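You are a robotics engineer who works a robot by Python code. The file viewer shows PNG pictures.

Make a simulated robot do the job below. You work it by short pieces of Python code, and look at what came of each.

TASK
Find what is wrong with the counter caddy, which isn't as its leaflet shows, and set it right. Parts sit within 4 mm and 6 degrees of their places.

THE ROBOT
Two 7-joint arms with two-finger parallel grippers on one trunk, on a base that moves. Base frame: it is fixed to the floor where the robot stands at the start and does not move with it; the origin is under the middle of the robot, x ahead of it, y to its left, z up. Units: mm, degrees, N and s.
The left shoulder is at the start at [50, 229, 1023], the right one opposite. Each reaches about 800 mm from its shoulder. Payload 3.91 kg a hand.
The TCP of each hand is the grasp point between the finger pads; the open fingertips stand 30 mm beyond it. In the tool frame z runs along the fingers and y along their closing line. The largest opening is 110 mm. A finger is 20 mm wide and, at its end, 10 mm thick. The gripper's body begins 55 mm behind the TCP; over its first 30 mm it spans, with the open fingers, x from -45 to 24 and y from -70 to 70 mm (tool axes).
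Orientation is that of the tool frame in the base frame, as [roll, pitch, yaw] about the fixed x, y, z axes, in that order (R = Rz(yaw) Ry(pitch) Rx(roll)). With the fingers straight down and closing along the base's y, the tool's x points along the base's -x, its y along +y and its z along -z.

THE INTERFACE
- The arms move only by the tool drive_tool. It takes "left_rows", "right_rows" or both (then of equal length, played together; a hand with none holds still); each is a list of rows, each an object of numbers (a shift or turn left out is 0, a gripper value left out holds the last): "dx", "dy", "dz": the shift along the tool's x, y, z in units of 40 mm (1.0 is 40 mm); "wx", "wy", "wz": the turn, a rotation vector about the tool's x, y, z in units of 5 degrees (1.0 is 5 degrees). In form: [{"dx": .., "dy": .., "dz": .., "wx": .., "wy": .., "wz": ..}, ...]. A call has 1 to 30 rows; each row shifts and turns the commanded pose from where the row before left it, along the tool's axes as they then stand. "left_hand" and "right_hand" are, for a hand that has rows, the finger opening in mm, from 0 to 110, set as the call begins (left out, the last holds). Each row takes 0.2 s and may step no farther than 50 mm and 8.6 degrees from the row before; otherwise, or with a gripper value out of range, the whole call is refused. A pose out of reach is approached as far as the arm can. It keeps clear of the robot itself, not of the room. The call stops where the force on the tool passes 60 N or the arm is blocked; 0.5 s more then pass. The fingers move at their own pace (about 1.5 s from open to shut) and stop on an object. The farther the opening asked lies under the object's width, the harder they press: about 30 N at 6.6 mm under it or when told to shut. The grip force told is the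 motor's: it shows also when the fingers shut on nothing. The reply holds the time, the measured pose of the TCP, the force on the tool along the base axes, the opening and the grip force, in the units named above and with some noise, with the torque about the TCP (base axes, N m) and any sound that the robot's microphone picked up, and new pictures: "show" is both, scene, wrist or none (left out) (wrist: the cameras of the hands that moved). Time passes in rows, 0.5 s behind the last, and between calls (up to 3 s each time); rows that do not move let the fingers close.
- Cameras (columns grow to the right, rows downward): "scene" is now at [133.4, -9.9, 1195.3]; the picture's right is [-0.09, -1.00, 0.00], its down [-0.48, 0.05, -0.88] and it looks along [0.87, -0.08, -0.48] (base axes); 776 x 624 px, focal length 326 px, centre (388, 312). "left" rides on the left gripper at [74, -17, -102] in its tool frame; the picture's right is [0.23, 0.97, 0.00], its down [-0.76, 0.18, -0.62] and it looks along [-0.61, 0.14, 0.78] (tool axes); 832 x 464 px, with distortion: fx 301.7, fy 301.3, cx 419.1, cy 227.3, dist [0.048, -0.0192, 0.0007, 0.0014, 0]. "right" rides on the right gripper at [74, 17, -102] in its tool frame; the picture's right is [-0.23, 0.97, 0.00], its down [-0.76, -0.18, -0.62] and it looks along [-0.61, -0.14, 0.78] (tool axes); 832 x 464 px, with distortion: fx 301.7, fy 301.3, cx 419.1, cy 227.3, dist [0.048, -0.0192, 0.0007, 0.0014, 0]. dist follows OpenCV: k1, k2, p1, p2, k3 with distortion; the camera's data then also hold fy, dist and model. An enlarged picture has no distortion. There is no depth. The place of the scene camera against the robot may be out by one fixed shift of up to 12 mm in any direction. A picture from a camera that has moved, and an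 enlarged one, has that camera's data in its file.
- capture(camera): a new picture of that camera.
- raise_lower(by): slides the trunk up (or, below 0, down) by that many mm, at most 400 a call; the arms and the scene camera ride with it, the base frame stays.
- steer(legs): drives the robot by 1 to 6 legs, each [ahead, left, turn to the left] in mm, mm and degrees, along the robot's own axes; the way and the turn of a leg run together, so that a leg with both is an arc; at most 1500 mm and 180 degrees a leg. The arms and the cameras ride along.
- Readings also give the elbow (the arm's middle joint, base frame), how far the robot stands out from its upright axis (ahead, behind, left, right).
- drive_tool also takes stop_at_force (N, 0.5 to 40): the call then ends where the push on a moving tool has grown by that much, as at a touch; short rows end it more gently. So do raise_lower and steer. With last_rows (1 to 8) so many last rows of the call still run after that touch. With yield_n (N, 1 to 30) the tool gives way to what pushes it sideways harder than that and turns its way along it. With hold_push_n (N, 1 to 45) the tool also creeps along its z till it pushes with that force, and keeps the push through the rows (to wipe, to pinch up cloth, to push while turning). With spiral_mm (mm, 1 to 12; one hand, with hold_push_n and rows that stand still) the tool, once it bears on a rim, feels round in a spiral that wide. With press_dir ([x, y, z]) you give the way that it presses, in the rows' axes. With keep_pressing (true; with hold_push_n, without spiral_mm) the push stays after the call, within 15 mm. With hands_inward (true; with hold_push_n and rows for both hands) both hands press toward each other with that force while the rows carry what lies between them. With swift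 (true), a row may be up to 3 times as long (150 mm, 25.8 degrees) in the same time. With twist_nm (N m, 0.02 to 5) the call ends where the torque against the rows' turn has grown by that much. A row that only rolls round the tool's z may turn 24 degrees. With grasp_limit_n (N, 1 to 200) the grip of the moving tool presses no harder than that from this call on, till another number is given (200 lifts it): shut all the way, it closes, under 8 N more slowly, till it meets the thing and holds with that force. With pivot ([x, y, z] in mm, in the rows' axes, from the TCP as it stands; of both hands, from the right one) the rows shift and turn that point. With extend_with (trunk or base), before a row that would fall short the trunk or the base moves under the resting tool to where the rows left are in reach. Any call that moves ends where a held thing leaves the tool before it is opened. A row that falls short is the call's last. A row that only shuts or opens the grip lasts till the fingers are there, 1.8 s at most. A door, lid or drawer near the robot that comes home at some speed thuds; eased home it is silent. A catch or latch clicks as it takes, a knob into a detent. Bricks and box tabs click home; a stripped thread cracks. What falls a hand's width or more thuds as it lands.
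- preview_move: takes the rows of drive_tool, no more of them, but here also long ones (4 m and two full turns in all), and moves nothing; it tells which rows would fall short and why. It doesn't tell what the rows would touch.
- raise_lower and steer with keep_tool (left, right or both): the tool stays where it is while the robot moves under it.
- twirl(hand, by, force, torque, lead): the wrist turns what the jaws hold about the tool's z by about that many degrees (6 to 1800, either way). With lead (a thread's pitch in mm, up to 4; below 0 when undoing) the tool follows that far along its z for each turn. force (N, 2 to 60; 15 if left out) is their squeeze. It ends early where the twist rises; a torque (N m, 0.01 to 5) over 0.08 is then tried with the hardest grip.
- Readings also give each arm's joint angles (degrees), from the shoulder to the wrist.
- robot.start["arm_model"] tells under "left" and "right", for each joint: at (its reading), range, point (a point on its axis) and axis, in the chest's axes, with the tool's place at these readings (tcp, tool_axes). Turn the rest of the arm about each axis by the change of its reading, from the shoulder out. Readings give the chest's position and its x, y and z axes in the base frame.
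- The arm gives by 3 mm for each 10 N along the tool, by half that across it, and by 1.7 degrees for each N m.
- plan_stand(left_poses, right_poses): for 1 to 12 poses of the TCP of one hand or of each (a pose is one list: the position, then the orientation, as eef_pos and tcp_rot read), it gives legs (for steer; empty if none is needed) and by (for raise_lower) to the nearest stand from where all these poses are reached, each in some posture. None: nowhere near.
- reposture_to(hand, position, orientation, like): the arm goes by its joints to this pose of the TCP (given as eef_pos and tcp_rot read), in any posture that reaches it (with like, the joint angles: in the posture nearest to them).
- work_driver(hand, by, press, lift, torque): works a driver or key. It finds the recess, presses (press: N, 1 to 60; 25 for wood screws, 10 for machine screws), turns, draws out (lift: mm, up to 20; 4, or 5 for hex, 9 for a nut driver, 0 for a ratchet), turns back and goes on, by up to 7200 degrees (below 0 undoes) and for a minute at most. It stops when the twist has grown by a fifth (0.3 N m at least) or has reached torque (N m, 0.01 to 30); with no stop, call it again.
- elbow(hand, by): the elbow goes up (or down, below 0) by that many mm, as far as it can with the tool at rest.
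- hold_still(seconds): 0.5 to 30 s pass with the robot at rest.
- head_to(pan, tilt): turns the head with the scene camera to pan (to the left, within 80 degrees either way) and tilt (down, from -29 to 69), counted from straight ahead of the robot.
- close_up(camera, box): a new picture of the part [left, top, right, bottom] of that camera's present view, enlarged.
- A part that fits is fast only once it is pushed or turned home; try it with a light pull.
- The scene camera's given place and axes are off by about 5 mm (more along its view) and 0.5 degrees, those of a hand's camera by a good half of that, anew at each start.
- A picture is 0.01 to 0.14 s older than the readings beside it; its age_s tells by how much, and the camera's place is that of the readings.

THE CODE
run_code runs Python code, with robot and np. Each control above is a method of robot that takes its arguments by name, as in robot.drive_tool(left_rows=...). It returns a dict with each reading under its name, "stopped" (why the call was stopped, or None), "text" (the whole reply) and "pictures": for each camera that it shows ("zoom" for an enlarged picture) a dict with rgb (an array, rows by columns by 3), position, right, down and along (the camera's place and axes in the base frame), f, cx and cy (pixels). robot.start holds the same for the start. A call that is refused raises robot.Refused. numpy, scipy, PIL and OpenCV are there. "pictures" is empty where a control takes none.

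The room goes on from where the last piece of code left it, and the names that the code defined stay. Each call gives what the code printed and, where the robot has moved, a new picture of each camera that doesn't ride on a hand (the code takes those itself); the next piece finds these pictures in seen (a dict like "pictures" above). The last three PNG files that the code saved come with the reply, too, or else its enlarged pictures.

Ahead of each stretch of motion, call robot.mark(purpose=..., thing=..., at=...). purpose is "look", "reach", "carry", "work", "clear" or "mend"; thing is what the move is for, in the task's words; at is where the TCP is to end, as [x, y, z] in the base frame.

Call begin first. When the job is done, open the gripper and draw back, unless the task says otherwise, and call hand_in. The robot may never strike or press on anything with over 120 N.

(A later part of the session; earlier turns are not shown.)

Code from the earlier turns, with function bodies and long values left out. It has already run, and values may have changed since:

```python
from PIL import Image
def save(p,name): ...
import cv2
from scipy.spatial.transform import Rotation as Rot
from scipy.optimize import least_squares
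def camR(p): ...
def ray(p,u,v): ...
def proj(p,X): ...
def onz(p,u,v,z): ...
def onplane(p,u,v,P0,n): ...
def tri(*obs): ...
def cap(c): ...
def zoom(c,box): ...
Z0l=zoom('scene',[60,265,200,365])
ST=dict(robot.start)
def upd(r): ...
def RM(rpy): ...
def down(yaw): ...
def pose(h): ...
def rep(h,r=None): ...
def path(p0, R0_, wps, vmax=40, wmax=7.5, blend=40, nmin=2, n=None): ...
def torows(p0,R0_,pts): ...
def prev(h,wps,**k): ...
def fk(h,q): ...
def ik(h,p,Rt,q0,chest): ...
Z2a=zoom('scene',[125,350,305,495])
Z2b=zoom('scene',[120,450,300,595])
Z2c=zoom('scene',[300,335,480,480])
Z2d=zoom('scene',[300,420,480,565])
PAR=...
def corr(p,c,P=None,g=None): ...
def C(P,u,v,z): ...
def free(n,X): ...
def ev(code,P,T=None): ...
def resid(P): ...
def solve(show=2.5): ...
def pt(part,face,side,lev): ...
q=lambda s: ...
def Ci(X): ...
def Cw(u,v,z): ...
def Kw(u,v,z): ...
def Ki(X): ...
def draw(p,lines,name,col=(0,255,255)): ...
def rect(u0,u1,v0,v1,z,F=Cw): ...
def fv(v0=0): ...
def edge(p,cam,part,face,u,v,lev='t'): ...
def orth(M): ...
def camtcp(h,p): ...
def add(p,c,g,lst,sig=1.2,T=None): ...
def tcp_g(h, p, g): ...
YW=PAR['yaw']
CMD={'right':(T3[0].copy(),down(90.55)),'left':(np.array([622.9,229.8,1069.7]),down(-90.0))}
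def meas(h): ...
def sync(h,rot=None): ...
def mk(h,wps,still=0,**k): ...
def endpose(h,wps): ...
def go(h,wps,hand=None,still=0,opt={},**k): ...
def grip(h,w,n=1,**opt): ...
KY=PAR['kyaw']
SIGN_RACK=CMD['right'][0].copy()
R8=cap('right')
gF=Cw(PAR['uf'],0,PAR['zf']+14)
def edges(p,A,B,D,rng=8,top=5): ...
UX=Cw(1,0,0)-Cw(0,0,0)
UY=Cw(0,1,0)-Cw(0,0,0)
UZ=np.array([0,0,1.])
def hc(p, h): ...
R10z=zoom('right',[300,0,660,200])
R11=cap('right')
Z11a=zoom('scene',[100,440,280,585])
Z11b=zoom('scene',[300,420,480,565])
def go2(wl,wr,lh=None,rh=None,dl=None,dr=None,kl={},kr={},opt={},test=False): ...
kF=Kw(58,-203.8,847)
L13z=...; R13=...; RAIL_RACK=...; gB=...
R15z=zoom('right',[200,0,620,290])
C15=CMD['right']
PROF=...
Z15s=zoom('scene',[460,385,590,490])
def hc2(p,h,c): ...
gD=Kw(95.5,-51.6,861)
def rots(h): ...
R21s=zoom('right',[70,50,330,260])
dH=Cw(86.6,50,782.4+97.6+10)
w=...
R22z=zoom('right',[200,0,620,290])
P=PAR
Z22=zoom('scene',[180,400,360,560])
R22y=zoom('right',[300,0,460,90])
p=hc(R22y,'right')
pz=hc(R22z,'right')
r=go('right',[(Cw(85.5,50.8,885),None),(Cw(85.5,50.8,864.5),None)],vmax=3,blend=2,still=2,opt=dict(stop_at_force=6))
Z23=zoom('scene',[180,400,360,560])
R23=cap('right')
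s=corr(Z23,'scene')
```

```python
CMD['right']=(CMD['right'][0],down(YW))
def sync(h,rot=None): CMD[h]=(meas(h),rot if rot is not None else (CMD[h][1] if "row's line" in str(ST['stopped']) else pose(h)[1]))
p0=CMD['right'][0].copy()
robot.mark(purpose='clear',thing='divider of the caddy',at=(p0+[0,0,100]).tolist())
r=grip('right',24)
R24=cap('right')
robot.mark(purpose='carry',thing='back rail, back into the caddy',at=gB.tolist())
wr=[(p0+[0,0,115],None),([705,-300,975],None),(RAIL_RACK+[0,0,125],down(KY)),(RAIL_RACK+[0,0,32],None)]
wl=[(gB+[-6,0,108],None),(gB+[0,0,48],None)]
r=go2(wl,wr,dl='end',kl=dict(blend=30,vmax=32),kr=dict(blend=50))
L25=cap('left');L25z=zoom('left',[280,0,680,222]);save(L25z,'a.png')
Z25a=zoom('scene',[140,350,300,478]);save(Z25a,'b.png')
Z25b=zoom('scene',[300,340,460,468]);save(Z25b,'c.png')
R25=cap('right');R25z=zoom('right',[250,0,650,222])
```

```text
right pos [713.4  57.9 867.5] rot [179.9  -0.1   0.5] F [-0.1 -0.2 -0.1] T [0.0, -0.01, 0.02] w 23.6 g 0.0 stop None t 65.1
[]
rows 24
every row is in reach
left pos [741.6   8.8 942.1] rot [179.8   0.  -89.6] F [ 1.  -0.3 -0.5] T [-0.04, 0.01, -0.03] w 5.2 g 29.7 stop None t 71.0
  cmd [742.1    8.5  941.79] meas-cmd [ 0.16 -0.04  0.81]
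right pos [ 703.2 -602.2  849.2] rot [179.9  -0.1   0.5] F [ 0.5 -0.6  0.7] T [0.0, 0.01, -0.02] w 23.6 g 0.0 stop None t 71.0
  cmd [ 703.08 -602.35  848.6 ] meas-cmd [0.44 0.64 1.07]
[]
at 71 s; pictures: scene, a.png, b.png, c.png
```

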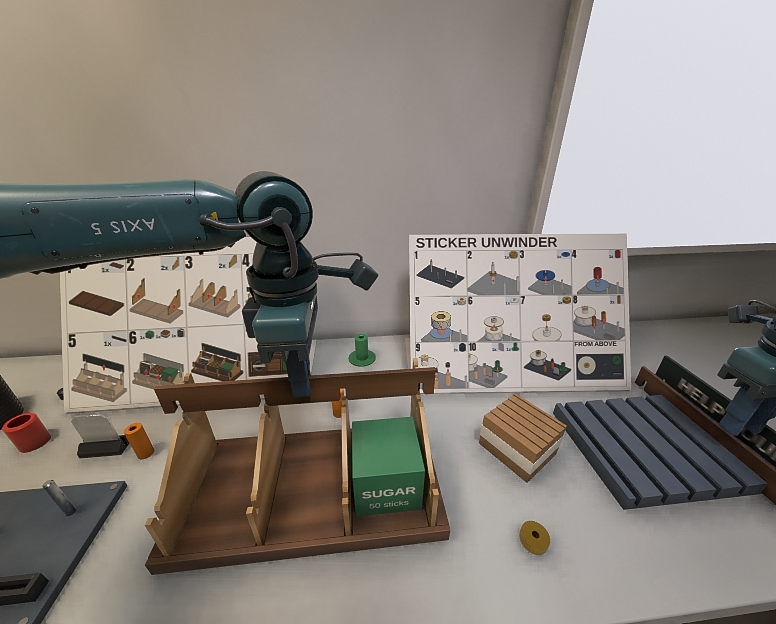

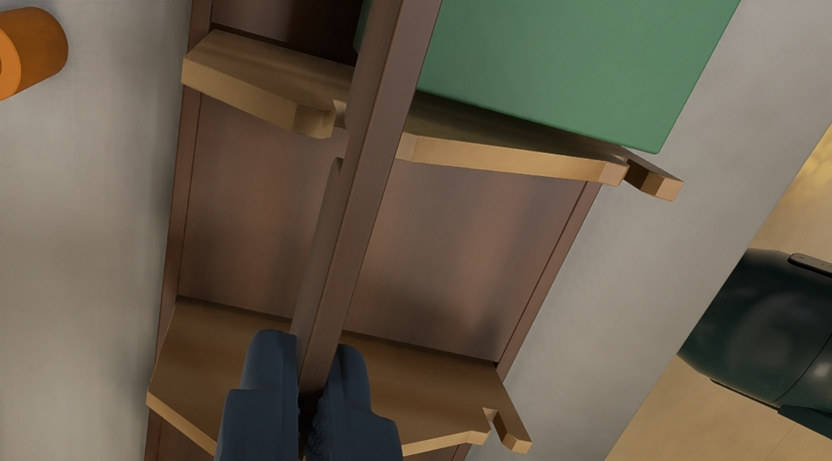

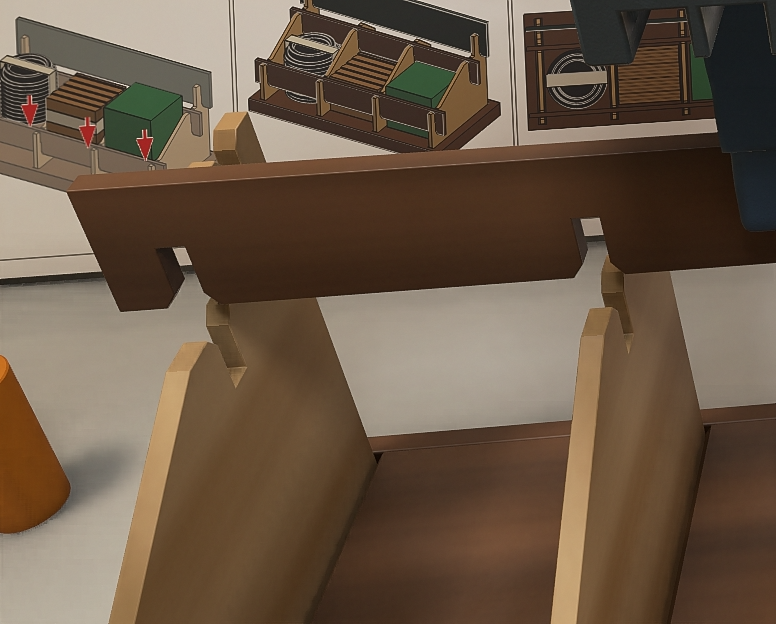

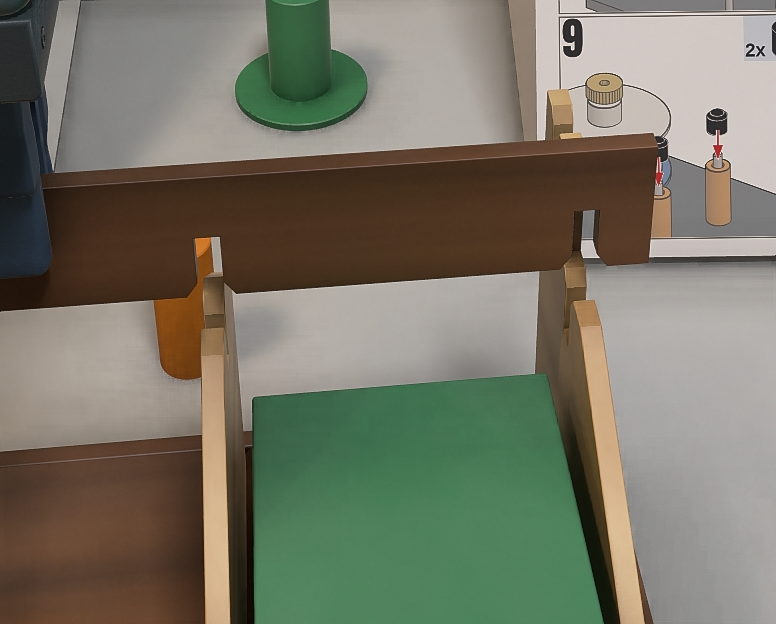

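```python
sa=corr(Z25a,'scene');sb=corr(Z25b,'scene');uF=PAR['ub']-2.9
print('rail slots',[Ci(onplane(s,u,v,Cw(uF,0,0),UX)) for s,u,v in[(sa,155,249),(sa,185,247),(sa,571,219),(sa,600,217),(sb,194,239),(sb,221,237),(sb,574,212),(sb,600,209)]])
print('horns',[Ci(onz(s,u,v,883.8)) for s,u,v in[(sa,166,372),(sa,190,370),(sa,580,336),(sa,604,334),(sb,202,356),(sb,224,354),(sb,579,325),(sb,601,323)]])
p=hc(L25z,'left');print('lip lines',edges(p,Cw(6.4,-10,782.4),Cw(6.4,35,782.4),UX,3,2),edges(p,Cw(157.1,-15,782.4),Cw(157.1,35,782.4),UX,3,2))
p=hc2(L13z,'left',(gB,None));print('lip lines at grasp',edges(p,Cw(6.4,0,782.4),Cw(6.4,35,782.4),UX,3,2),edges(p,Cw(157.1,0,782.4),Cw(157.1,35,782.4),UX,3,2))
p=hc(R25z,'right');print('slot5',edges(p,Kw(40,-165.8,783.3),Kw(110,-165.8,783.3),UY),'rail',edges(p,Kw(60,-203.8,803),Kw(110,-203.8,803),UY))
for nm,pp,cc in(('now',R25,CMD['right']),('at release',R13,(RAIL_RACK,None))):
    p=hc2(pp,'right',cc);print(nm,'front',edges(p,Kw(0,-100,783.3),Kw(0,-118,783.3),UX,5,1),edges(p,Kw(30,-127.8,783.3),Kw(110,-127.8,783.3),UY))
save(R25z,'a.png')
```

```text
rail slots [array([111.81, 152.66, 911.64]), array([111.81, 145.65, 911.6 ]), array([111.81,  53.12, 911.72]), array([111.81,  46.01, 911.7 ]), array([111.81, -46.83, 911.7 ]), array([111.81, -53.76, 911.73]), array([ 111.81, -146.41,  911.64]), array([ 111.81, -153.36,  912.03])]
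horns [array([ 98.27, 152.36, 883.8 ]), array([ 98.3 , 146.74, 883.8 ]), array([ 99.47,  53.16, 883.8 ]), array([ 99.52,  47.25, 883.8 ]), array([ 98.56, -47.24, 883.8 ]), array([ 98.65, -52.92, 883.8 ]), array([  99.08, -146.6 ,  883.8 ]), array([  99.18, -152.56,  883.8 ])]
lip lines [(0.35, 1.68), (1.1, 1.61)] [(0.25, 1.25), (0.9, 1.14)]
lip lines at grasp [(0.4, 1.67), (1.05, 1.51)] [(-0.0, 1.97), (0.65, 1.98)]
slot5 [(-6.65, 1.53), (-5.85, 3.06), (-4.3, 1.95), (1.4, 2.27), (3.65, 3.25)] rail [(-7.75, 3.74), (-6.65, 2.04), (-3.4, 3.55), (2.0, 1.23), (2.35, 1.17)]
now front [(0.85, 0.55)] [(-6.65, 2.99), (-5.45, 0.3), (-1.1, 0.22), (0.25, 1.15), (3.0, 1.18)]
at release front [(1.5, 0.68)] [(-5.85, 3.61), (-4.85, 0.37), (-1.7, 0.15), (0.95, 1.36), (4.1, 1.18)]
at 71 s; pictures: a.png
```

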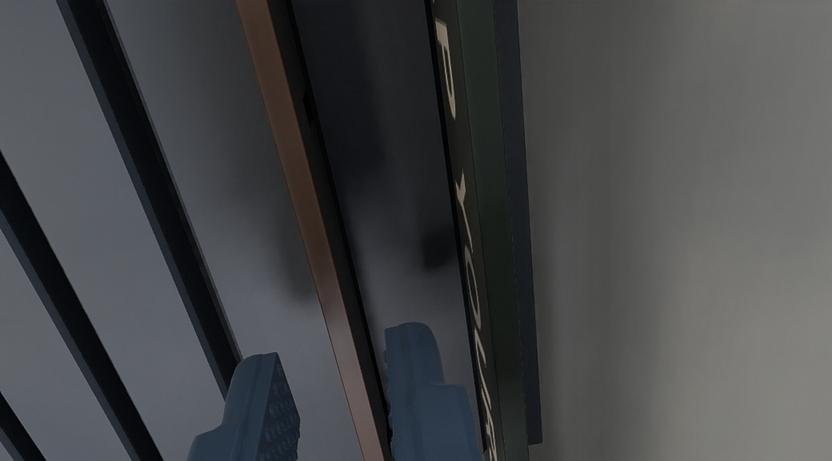

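```python
CMD['right']=(CMD['right'][0]+[.6,.8,.7],CMD['right'][1])
r=go2([(gB+[0,.3,38],None),(gB+[0,.3,-1.5],None)],[(RAIL_RACK,None)],rh=18,kl=dict(n=14,still=2,blend=2),kr=dict(n=8),opt=dict(stop_at_force=6))
Z26a=zoom('scene',[125,350,305,495]);save(Z26a,'b.png')
Z26c=zoom('scene',[300,335,480,480]);save(Z26c,'c.png')
L26=cap('left');save(L26,'a.png')
for nm,A_,B_ in(('start',Z2a,Z2c),('now',Z26a,Z26c)):
    a_=corr(A_,'scene');b_=corr(B_,'scene')
    print(nm,'rail bottom L',edges(a_,Cw(uF,70,844.3),Cw(uF,110,844.3),UZ,3,1),'base back',edges(a_,Cw(163.5,100,782.4),Cw(163.5,140,782.4),UZ,3,1),'rail top R',edges(b_,Cw(uF+5.8,-80,883.8),Cw(uF+5.8,-135,883.8),UZ,3,1),'rail top L',edges(a_,Cw(uF+5.8,80,883.8),Cw(uF+5.8,115,883.8),UZ,3,1))
```

```text
rows 16
every row is in reach
left pos [740.9   8.3 894.2] rot [179.9  -0.1 -89.5] F [0.4 0.7 5.2] T [0.04, -0.02, 0.04] w 5.2 g 30.1 stop None t 74.4
  cmd [742.1    8.8  892.29] meas-cmd [-1.06 -0.7   2.28]
right pos [ 703.5 -603.8  816.8] rot [179.9  -0.2   0.5] F [ 0.  -0.9 -0.2] T [-0.01, -0.01, 0.0] w 18.7 g 0.0 stop None t 74.4
  cmd [ 703.08 -602.35  816.6 ] meas-cmd [ 0.04 -1.2   0.19]
[]
start rail bottom L [(-0.05, 5.1)] base back [(0.8, 3.18)] rail top R [(0.05, 3.68)] rail top L [(-0.05, 3.26)]
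now rail bottom L [(-1.05, 5.15)] base back [(0.85, 3.18)] rail top R [(-0.8, 3.46)] rail top L [(-0.9, 2.13)]
at 74 s; pictures: scene, b.png, c.png, a.png
```

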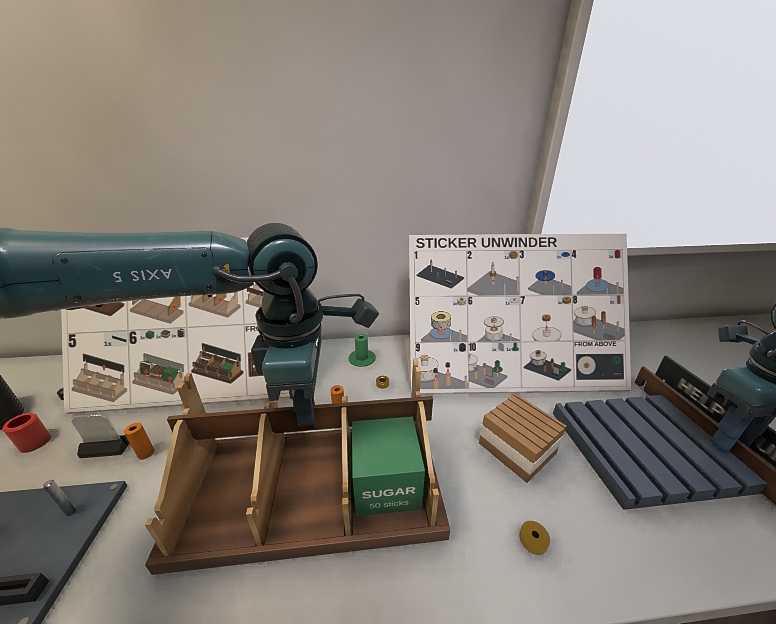

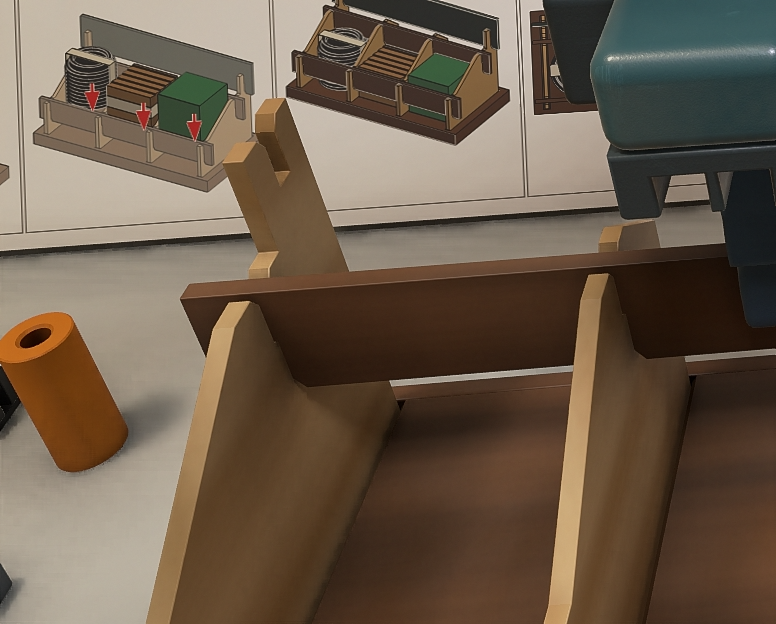

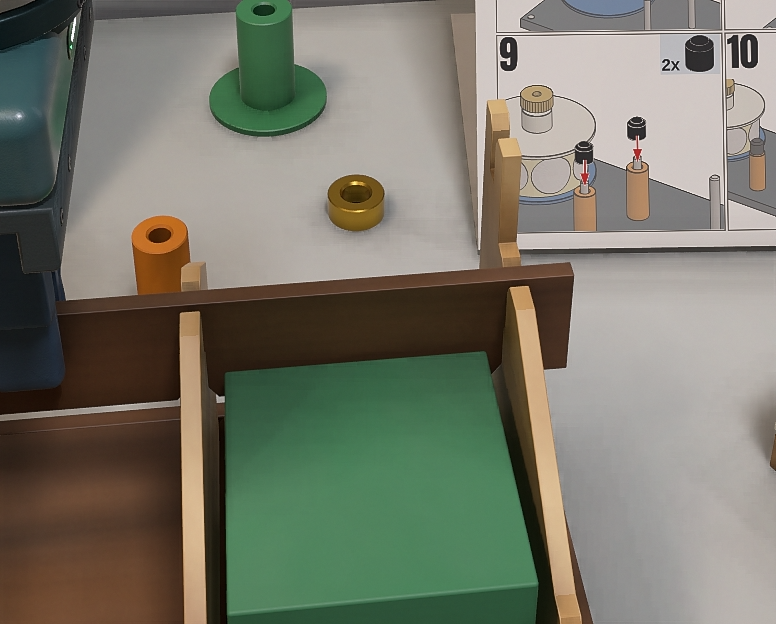

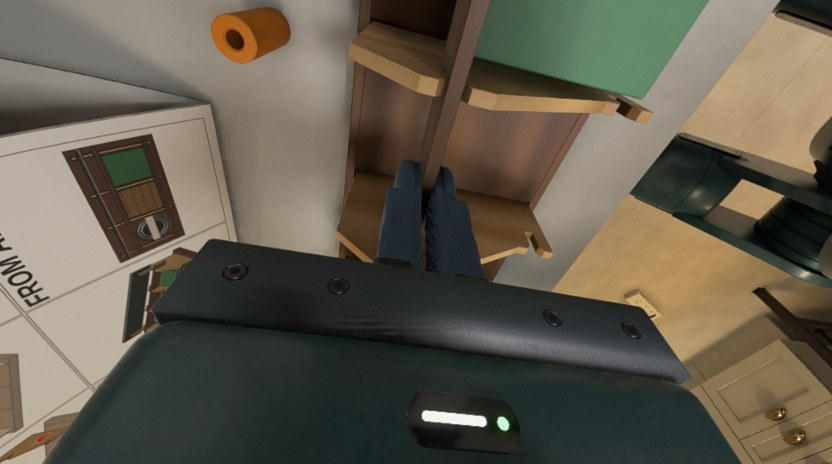

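```python
robot.mark(purpose='reach',thing='front rail in the rack',at=RAIL_RACK.tolist())
r=upd(robot.drive_tool(left_rows=[{'dx':0.0}]*3,right_rows=[{'dx':0.0}]*3,left_hand=26,right_hand=0));rep('left');rep('right')
R27=cap('right');R27z=zoom('right',[300,0,660,200])
robot.mark(purpose='carry',thing='front rail, back into the caddy',at=gF.tolist())
r=go2([(gB+[0,0,30],None)],[(RAIL_RACK+[0,0,30],None)],kl=dict(n=7),kr=dict(n=7),opt=dict(stop_at_force=10))
R28z=zoom('right',[300,0,660,200])
Image.fromarray(np.hstack([R10z['rgb'][:,60:340],R27z['rgb'][:,60:340],R28z['rgb'][:,60:340]])).save('a.png')
save(Z0l,'b.png')
z=zoom('scene',[0,330,130,435]);save(z,'c.png');Z28l=z
```

```text
left pos [740.9   8.3 894.2] rot [179.8  -0.1 -89.5] F [ 0.4 -1.1  0.2] T [-0.01, 0.02, 0.01] w 26.0 g 0.0 stop None t 76.0
right pos [ 703.6 -603.8  816.6] rot [179.9  -0.1   0.5] F [-0.1  0.4 -0.5] T [0.01, 0.0, 0.04] w 5.3 g 30.4 stop None t 76.0
rows 7
every row is in reach
left pos [741.4   7.8 924.3] rot [179.9  -0.1 -89.5] F [ 0.1 -0.3  0.6] T [-0.03, -0.02, 0.01] w 26.0 g 0.1 stop None t 77.9
  cmd [742.1    8.5  923.79] meas-cmd [-0.82 -0.58  0.72]
right pos [ 704.4 -603.6  846.2] rot [179.9  -0.1   0.5] F [-1.4 -0.1  0. ] T [0.02, 0.01, -0.01] w 5.3 g 29.9 stop None t 77.9
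  cmd [ 703.08 -602.35  846.6 ] meas-cmd [ 0.3  -1.03 -0.94]
[]
at 78 s; pictures: scene, a.png, b.png, c.png
```

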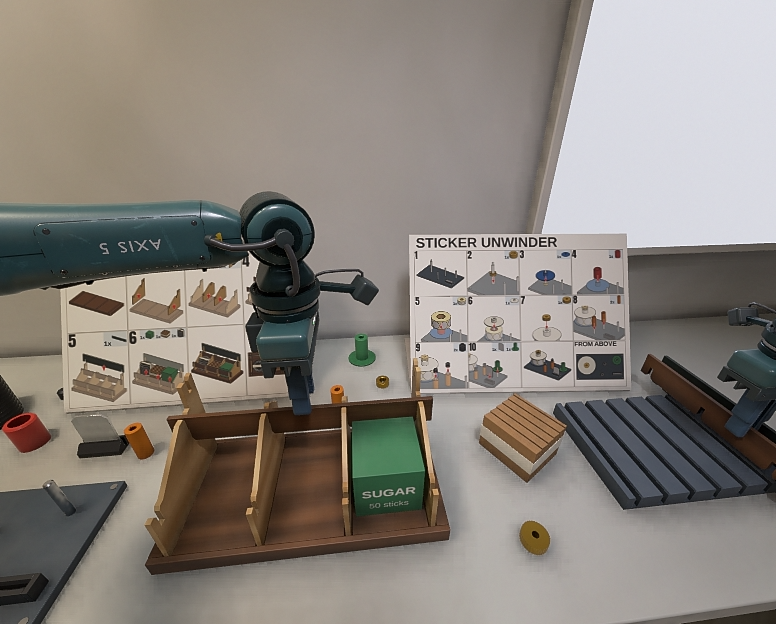

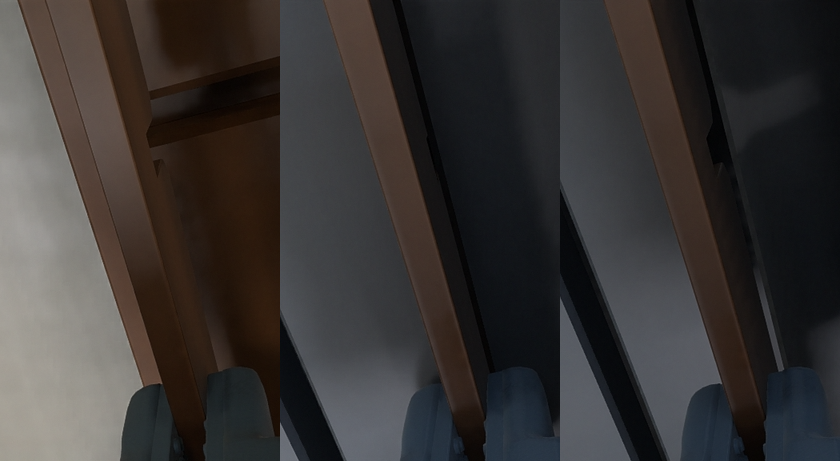

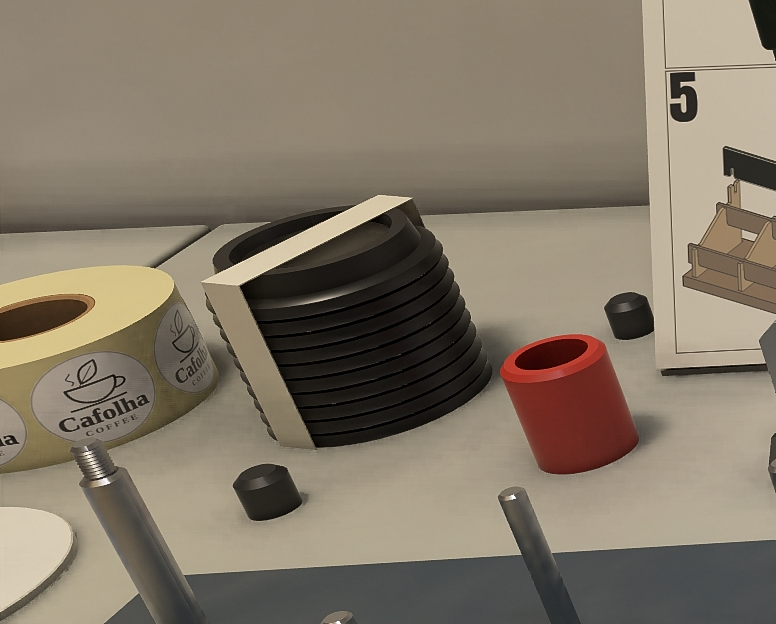

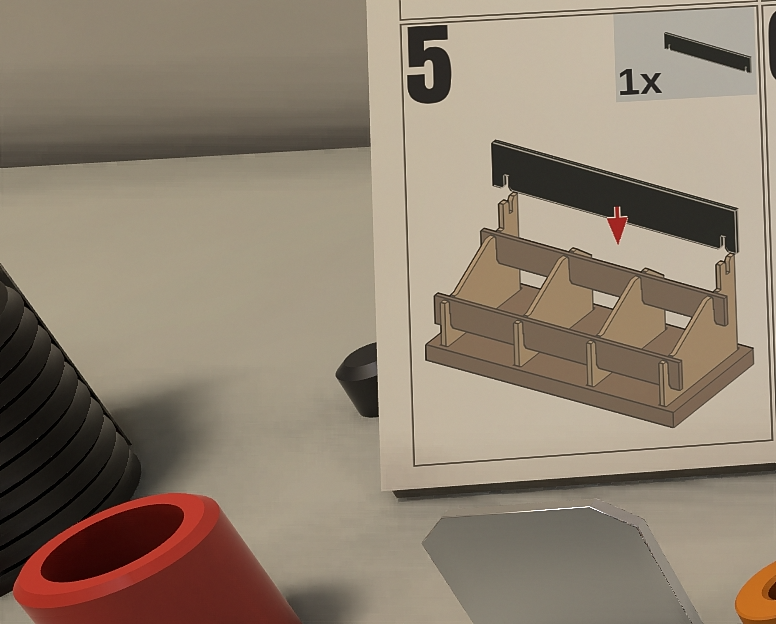

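```python
s=corr(Z0l,'scene',g='g_s0')
b1,b2=onz(s,280,447,760.4),onz(s,316,448,760.4);print(b1,b2,np.linalg.norm(b1-b2))
for h in(68,72,76,80):
    t=[onz(s,u,v,760.4+h) for u,v in[(201,283),(238,284),(378,195),(412,197)]];print(h,t,np.linalg.norm(t[0]-t[2]),np.mean(t,0),np.degrees(np.arctan2(*(t[2]+t[3]-t[0]-t[1])[[1,0]])))
print('red',onz(s,590,448,760.4),'cap',onz(s,273,503,760.4),'cap2',onz(s,632,330,760.4),'roll right',onz(s,218,375,760.4),'leaf',onz(s,663,375,760.4))
for nm,pp,cc,pts in[('R15z',R15z,C15,[(19,107),(146,355),(225,264),(262,208),(107,79)])]:
    p=hc2(pp,'right',cc);print([onz(p,u,v,z) for (u,v),z in zip(pts,[821,821,821,760.4,760.4])])
save(R21s,'a.png');save(Z15s,'b.png')
```

```text
[843.25 590.1  760.4 ] [840.97 574.18 760.4 ] 16.084523825735513
68 [array([867.93, 610.63, 828.4 ]), array([865.52, 594.43, 828.4 ]), array([953.03, 588.24, 828.4 ]), array([949.27, 571.21, 828.4 ])] 87.99492258714946 [908.94 591.13 828.4 ] -15.116465552117743
72 [array([859.8, 603.8, 832.4]), array([857.41, 587.78, 832.4 ]), array([943.95, 581.66, 832.4 ]), array([940.23, 564.82, 832.4 ])] 87.02342613993832 [900.35 584.51 832.4 ] -15.116465552117848
76 [array([851.66, 596.97, 836.4 ]), array([849.3 , 581.13, 836.4 ]), array([934.88, 575.07, 836.4 ]), array([931.2 , 558.42, 836.4 ])] 86.05192969272694 [891.76 577.9  836.4 ] -15.116465552117832
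80 [array([843.52, 590.14, 840.4 ]), array([841.19, 574.48, 840.4 ]), array([925.8 , 568.49, 840.4 ]), array([922.16, 552.03, 840.4 ])] 85.08043324551554 [883.17 571.28 840.4 ] -15.116465552117829
red [829.97 456.83 760.4 ] cap [799.14 565.92 760.4 ] cap2 [935.93 487.99 760.4 ] roll right [909.81 657.41 760.4 ] leaf [890.74 453.77 760.4 ]
[array([ 805.08, -313.23,  821.  ]), array([ 691.53, -293.35,  821.  ]), array([ 730.42, -357.34,  821.  ]), array([ 732.69, -358.32,  760.4 ]), array([ 805.12, -313.85,  760.4 ])]
at 78 s; pictures: a.png, b.png
```

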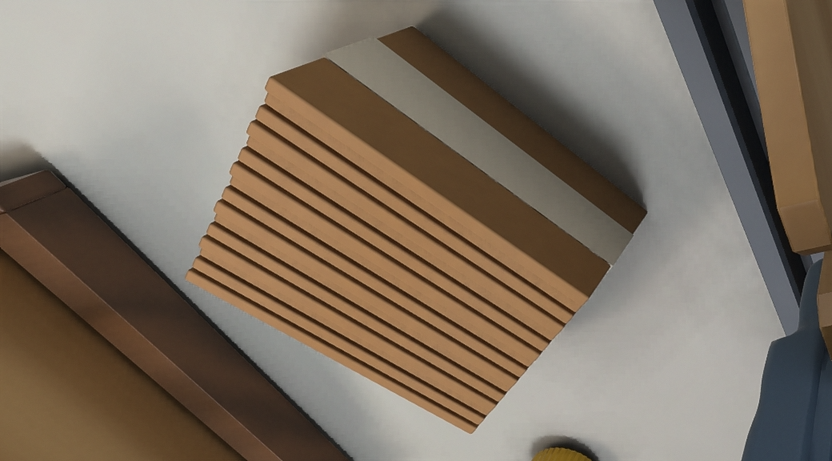

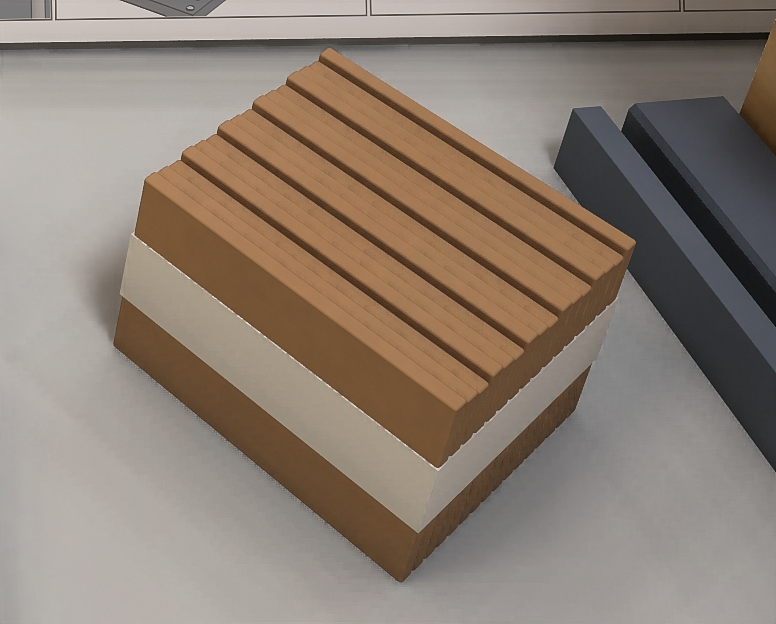

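```python
wl=[(gB+[-5,0,110],None),([715,420,1000],down(-105))]
wr=[(kF+[0,0,100],None),([680,-540,990],down(6)),([655,-250,1000],down(55)),(gF+[-5,0,120],down(90+YW)),(gF+[0,0,58],None)]
r=go2(wl,wr,kl=dict(blend=50),kr=dict(blend=60,vmax=36,wmax=7))
R29=cap('right');R29z=zoom('right',[300,0,660,200]);save(R29,'a.png')
Z29a=zoom('scene',[100,440,280,585]);save(Z29a,'b.png')
Z29b=zoom('scene',[300,420,480,565]);save(Z29b,'c.png')
rots('right')
```

```text
rows 24
every row is in reach
left pos [ 714.5  419.7 1001.1] rot [-180.     0.  -104.7] F [0.2 0.4 0.5] T [0.04, 0.01, 0.02] w 26.0 g 0.2 stop None t 83.2
  cmd [ 715.  420. 1000.] meas-cmd [ 0.33 -0.8   0.48]
right pos [648.    7.  914.4] rot [179.7   0.   90.6] F [ 0.1 -0.3 -0.3] T [0.0, -0.04, -0.04] w 5.3 g 30.2 stop None t 83.2
  cmd [647.41   7.57 915.49] meas-cmd [ 1.13 -0.58 -0.8 ]
[]
rot read [179.7, 0.0, 90.6] cam [179.83   0.05  90.54] fk [179.78  -0.03  90.45] cmd [180.     0.    90.56]
at 83 s; pictures: scene, a.png, b.png, c.png
```

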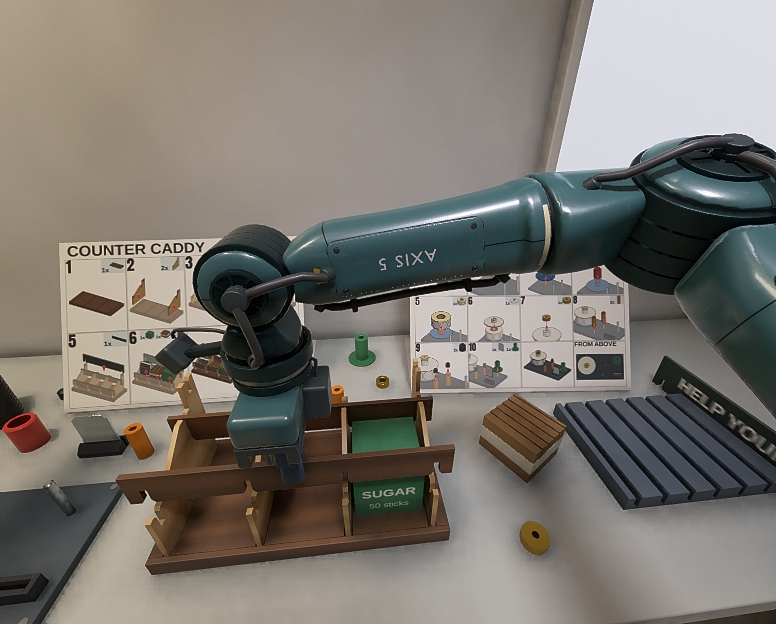

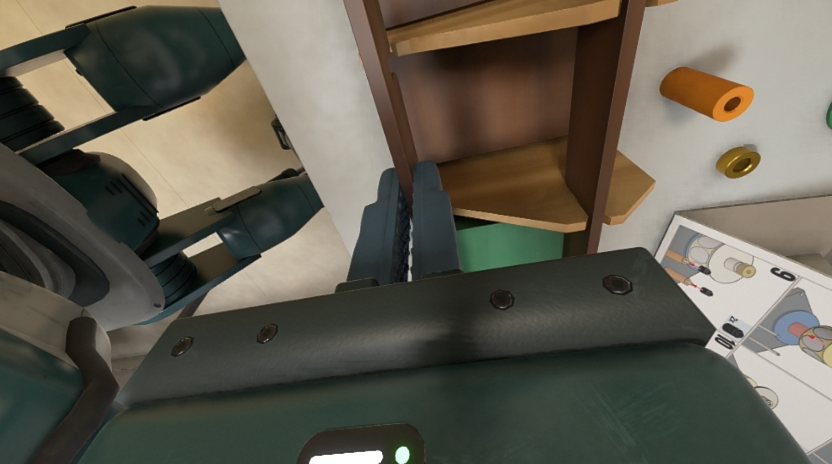

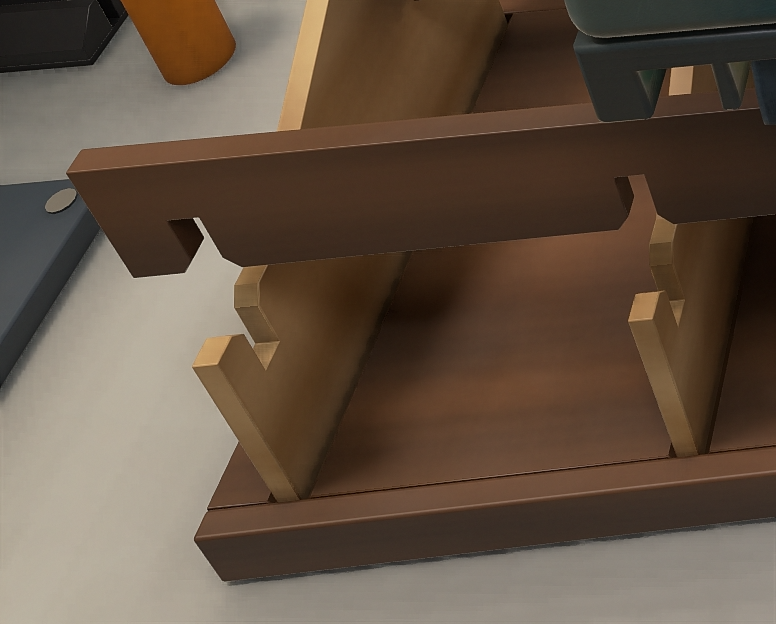

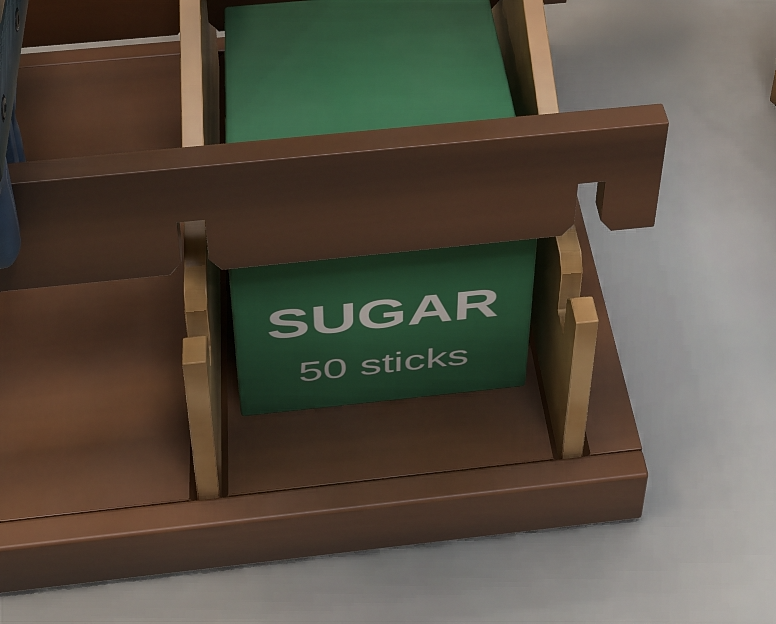

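```python
def shift_fit(obs):
    # obs: (picture, model point, u, v) -> one common shift of the points
    def f(d): return np.concatenate([proj(p,X+d)[0]-[u,v] for p,X,u,v in obs])
    s=least_squares(f,[0,0,0]);return s.x,np.abs(s.fun).max()
def match(A_,B_,u,v,h=14,R_=24):
    a=cv2.cvtColor(A_['rgb'],cv2.COLOR_RGB2GRAY).astype(np.float32);b=cv2.cvtColor(B_['rgb'],cv2.COLOR_RGB2GRAY).astype(np.float32)
    a=np.pad(a,60,mode='edge');b=np.pad(b,60,mode='edge');U,V=int(round(u))+60,int(round(v))+60
    m=cv2.matchTemplate(b[V-h-R_:V+h+R_+1,U-h-R_:U+h+R_+1],a[V-h:V+h+1,U-h:U+h+1],cv2.TM_CCOEFF_NORMED)
    m=cv2.resize(m,None,fx=8,fy=8,interpolation=cv2.INTER_CUBIC);j,i=np.unravel_index(m.argmax(),m.shape)
    return u+(i+.5)/8-.5-R_,v+(j+.5)/8-.5-R_,m.max()
def moved(pairs,cam):
    obs=[]
    for A_,B_,pts in pairs:
        a,b=corr(A_,cam),corr(B_,cam)
        for u,v,z in pts:
            uu,vv,sc=match(A_,B_,u,v)
            if sc>.8:obs.append((b,onz(a,u,v,z),uu,vv))
    return shift_fit(obs),len(obs)
a1=moved([(Z11a,Z29a,[(54,174,901.5),(121,280,862),(187,220,881.5)]),(Z11b,Z29b,[(664,124,901.5),(650,227,862),(600,183,881.5)])],'scene')
a2=moved([(Z11a,Z29a,[(193,537,782.4),(222,579,760.4),(192,362,843.5)]),(Z11b,Z29b,[(648,471,782.4),(641,515,760.4),(598,319,843.5),(182,360,843.5)])],'scene')
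print('rail',a1,'caddy',a2,'rel',a1[0][0]-a2[0][0])
for nm,pp in(('out',R11),('now',R29)):
    p=hc2(pp,'right',(gF+[0,0,58],None))
    print(nm,'divider foot',edges(p,Cw(50,-45,782.4),Cw(110,-45,782.4),UY,5,1),'front lip',edges(p,Cw(6.4,0,782.4),Cw(6.4,30,782.4),UX,4,2),'div back edge',edges(p,Cw(156.8,-47,825),Cw(156.8,-47,855),UX,5,1),'held rail',edges(p,Cw(PAR['uf'],20,901.5),Cw(PAR['uf'],40,901.5),UX,5,2))
L29=cap('left');save(L29,'a.png');C29=CMD['left']
print(proj(corr(L29,'left'),[883,571,800]))
```

```text
rail ((array([ 1.22, -1.49, -0.56]), np.float64(1.6218617493069587)), 6) caddy ((array([-0.19,  0.02, -0.1 ]), np.float64(1.4176752172338638)), 7) rel [ 1.41 -1.51 -0.47]
out divider foot [(0.7, 0.4)] front lip [(-1.9, 0.52), (-0.4, 0.09)] div back edge [(-1.25, 0.89)] held rail [(-2.95, 3.41), (2.85, 0.49)]
now divider foot [(0.8, 0.39)] front lip [(-1.45, 0.75), (0.05, 0.1)] div back edge [(-2.85, 0.88)] held rail [(-2.9, 2.64), (2.65, 0.72)]
[[293.87 220.65]]
at 83 s; pictures: a.png
```

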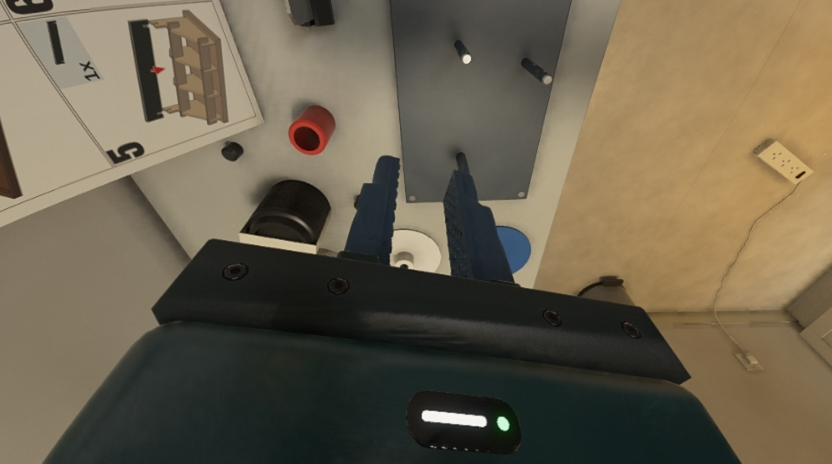

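```python
d_=np.array([-1.5,1.4,0])
r=go('right',[(gF+d_+[0,0,50],None),(gF+d_+[0,0,-1.2],None)],n=17,still=2,blend=3,opt=dict(stop_at_force=6))
Z30a=zoom('scene',[120,450,300,595]);save(Z30a,'b.png')
Z30b=zoom('scene',[300,420,480,565]);save(Z30b,'c.png')
R30=cap('right');save(R30,'a.png')
a1=moved([(Z2b,Z30a,[(64,280,843.5),(122,370,804)]),(Z2d,Z30b,[(644,271,843.5),(632,361,804)])],'scene')
a2=moved([(Z2b,Z30a,[(108,491,782.4),(137,534,760.4)]),(Z2d,Z30b,[(648,469,782.4),(641,513,760.4)])],'scene')
print('rail',a1,'caddy',a2,'rel',a1[0][0]-a2[0][0])
```

```text
right pos [646.7   8.9 858.1] rot [179.6  -0.1  90.5] F [-0.3 -1.3  5.9] T [0.01, 0.01, -0.03] w 5.3 g 29.8 stop None t 87.1
  cmd [645.91   8.97 856.29] meas-cmd [ 0.76 -0.58  1.32] []
rail ((array([0.02, 0.06, 0.03]), np.float64(0.4830553395635775)), 4) caddy ((array([ 0.02, -0.02,  0.08]), np.float64(0.06925334056791144)), 4) rel [ 0.    0.08 -0.05]
at 87 s; pictures: scene, b.png, c.png, a.png
```

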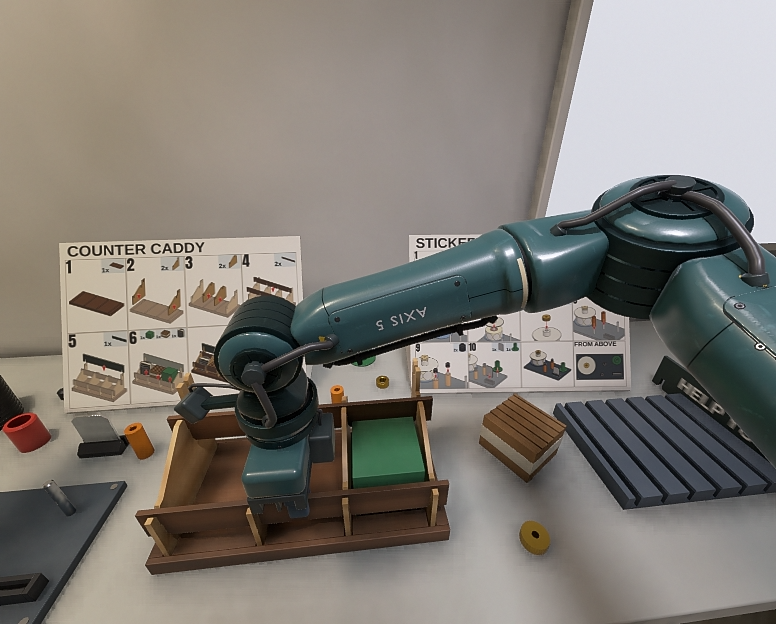

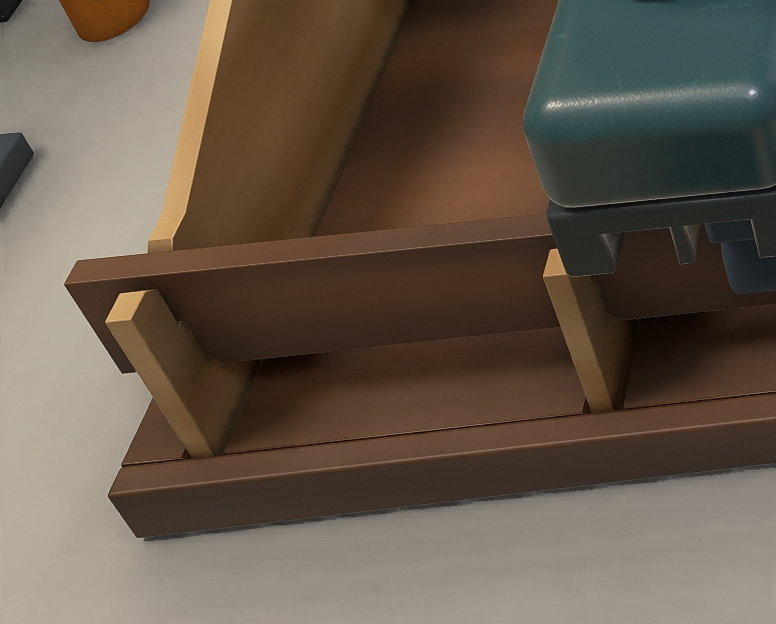

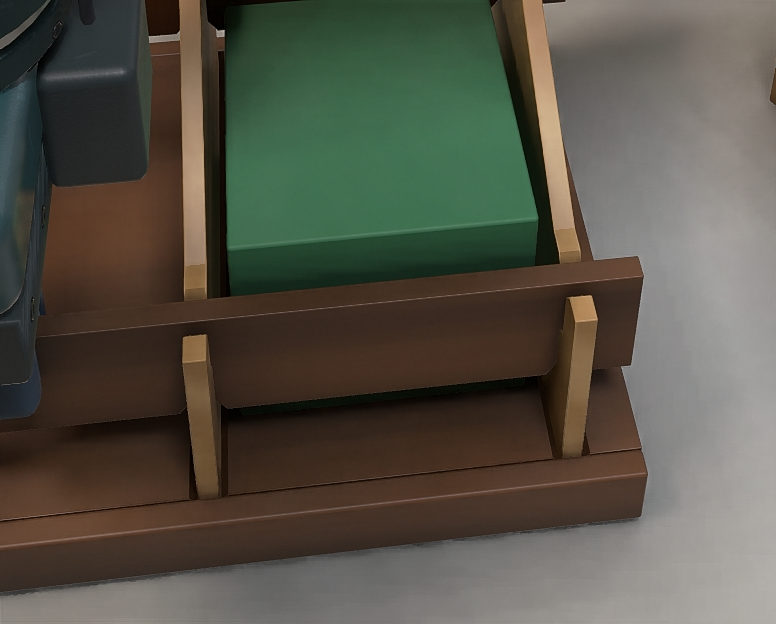

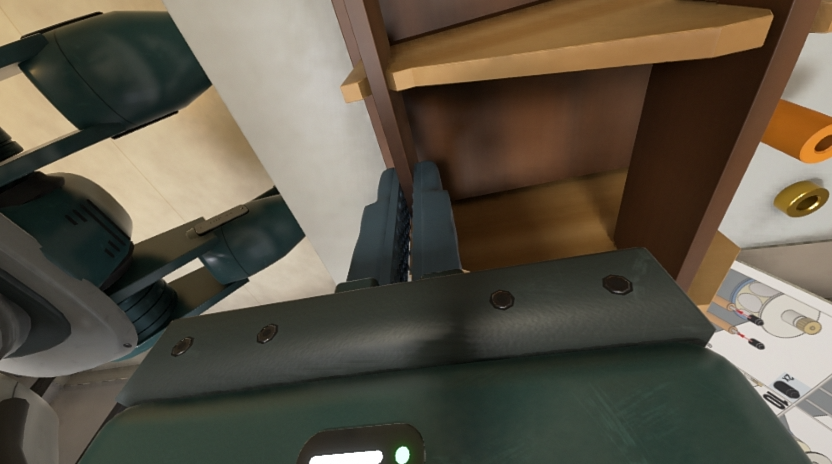

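```python
CMD['right']=(CMD['right'][0]+[1.0,-.7,0],CMD['right'][1]);p0=CMD['right'][0].copy()
robot.mark(purpose='clear',thing='front rail of the caddy',at=(p0+[0,0,90]).tolist())
r=grip('right',26)
robot.mark(purpose='reach',thing='sign in the rack',at=SIGN_RACK.tolist())
w=[(p0+[0,0,100],None),([665,-320,955],down(45)),(SIGN_RACK+[0,0,105],down(KY)),(SIGN_RACK+[0,0,38],None)]
r=prev('right',w,blend=55)
if 'every row is in reach' in r['text']:
    r=go('right',w,blend=55)
R31=cap('right');save(R31,'a.png')
for nm,pp,cc in(('now',R31,CMD['right']),('at release',R8,(SIGN_RACK,None))):
    p=hc2(pp,'right',cc);print(nm,'front',edges(p,Kw(0,-138,783.3),Kw(0,-156,783.3),UX,5,1),'slot6',edges(p,Kw(50,-203.8,783.3),Kw(110,-203.8,783.3),UY),'sign',edges(p,Kw(75,-241.8,824.8),Kw(115,-241.8,824.8),UY,5,3))
Z31=zoom('scene',[130,350,470,600]);save(Z31,'c.png')
```

```text
right pos [646.7   8.8 858.1] rot [179.7  -0.1  90.5] F [ 0.6 -0.5 -0.1] T [0.03, 0.02, -0.01] w 25.9 g 0.1 stop None t 88.3
[]
every row is in reach
right pos [ 701.9 -641.1  868.3] rot [179.9  -0.1   0.4] F [-0.1  1.1 -0.3] T [-0.04, 0.0, 0.01] w 25.9 g 0.1 stop None t 93.3
  cmd [ 703.47 -640.35  868.7 ] meas-cmd [-1.22 -1.2  -0.3 ] []
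now front [(0.9, 0.48)] slot6 [(-4.15, 1.74), (-2.2, 0.73), (0.25, 0.11), (3.15, 1.07), (5.3, 1.59)] sign [(-2.1, 0.33), (-1.5, 0.46), (4.05, 1.18)]
at release front [(1.65, 0.65)] slot6 [(-7.3, 0.06), (-5.45, 2.09), (-0.3, 0.09), (1.65, 1.41), (3.95, 1.9)] sign [(-3.1, 0.44), (-2.6, 0.69), (3.05, 0.57)]
at 93 s; pictures: scene, a.png, c.png
```

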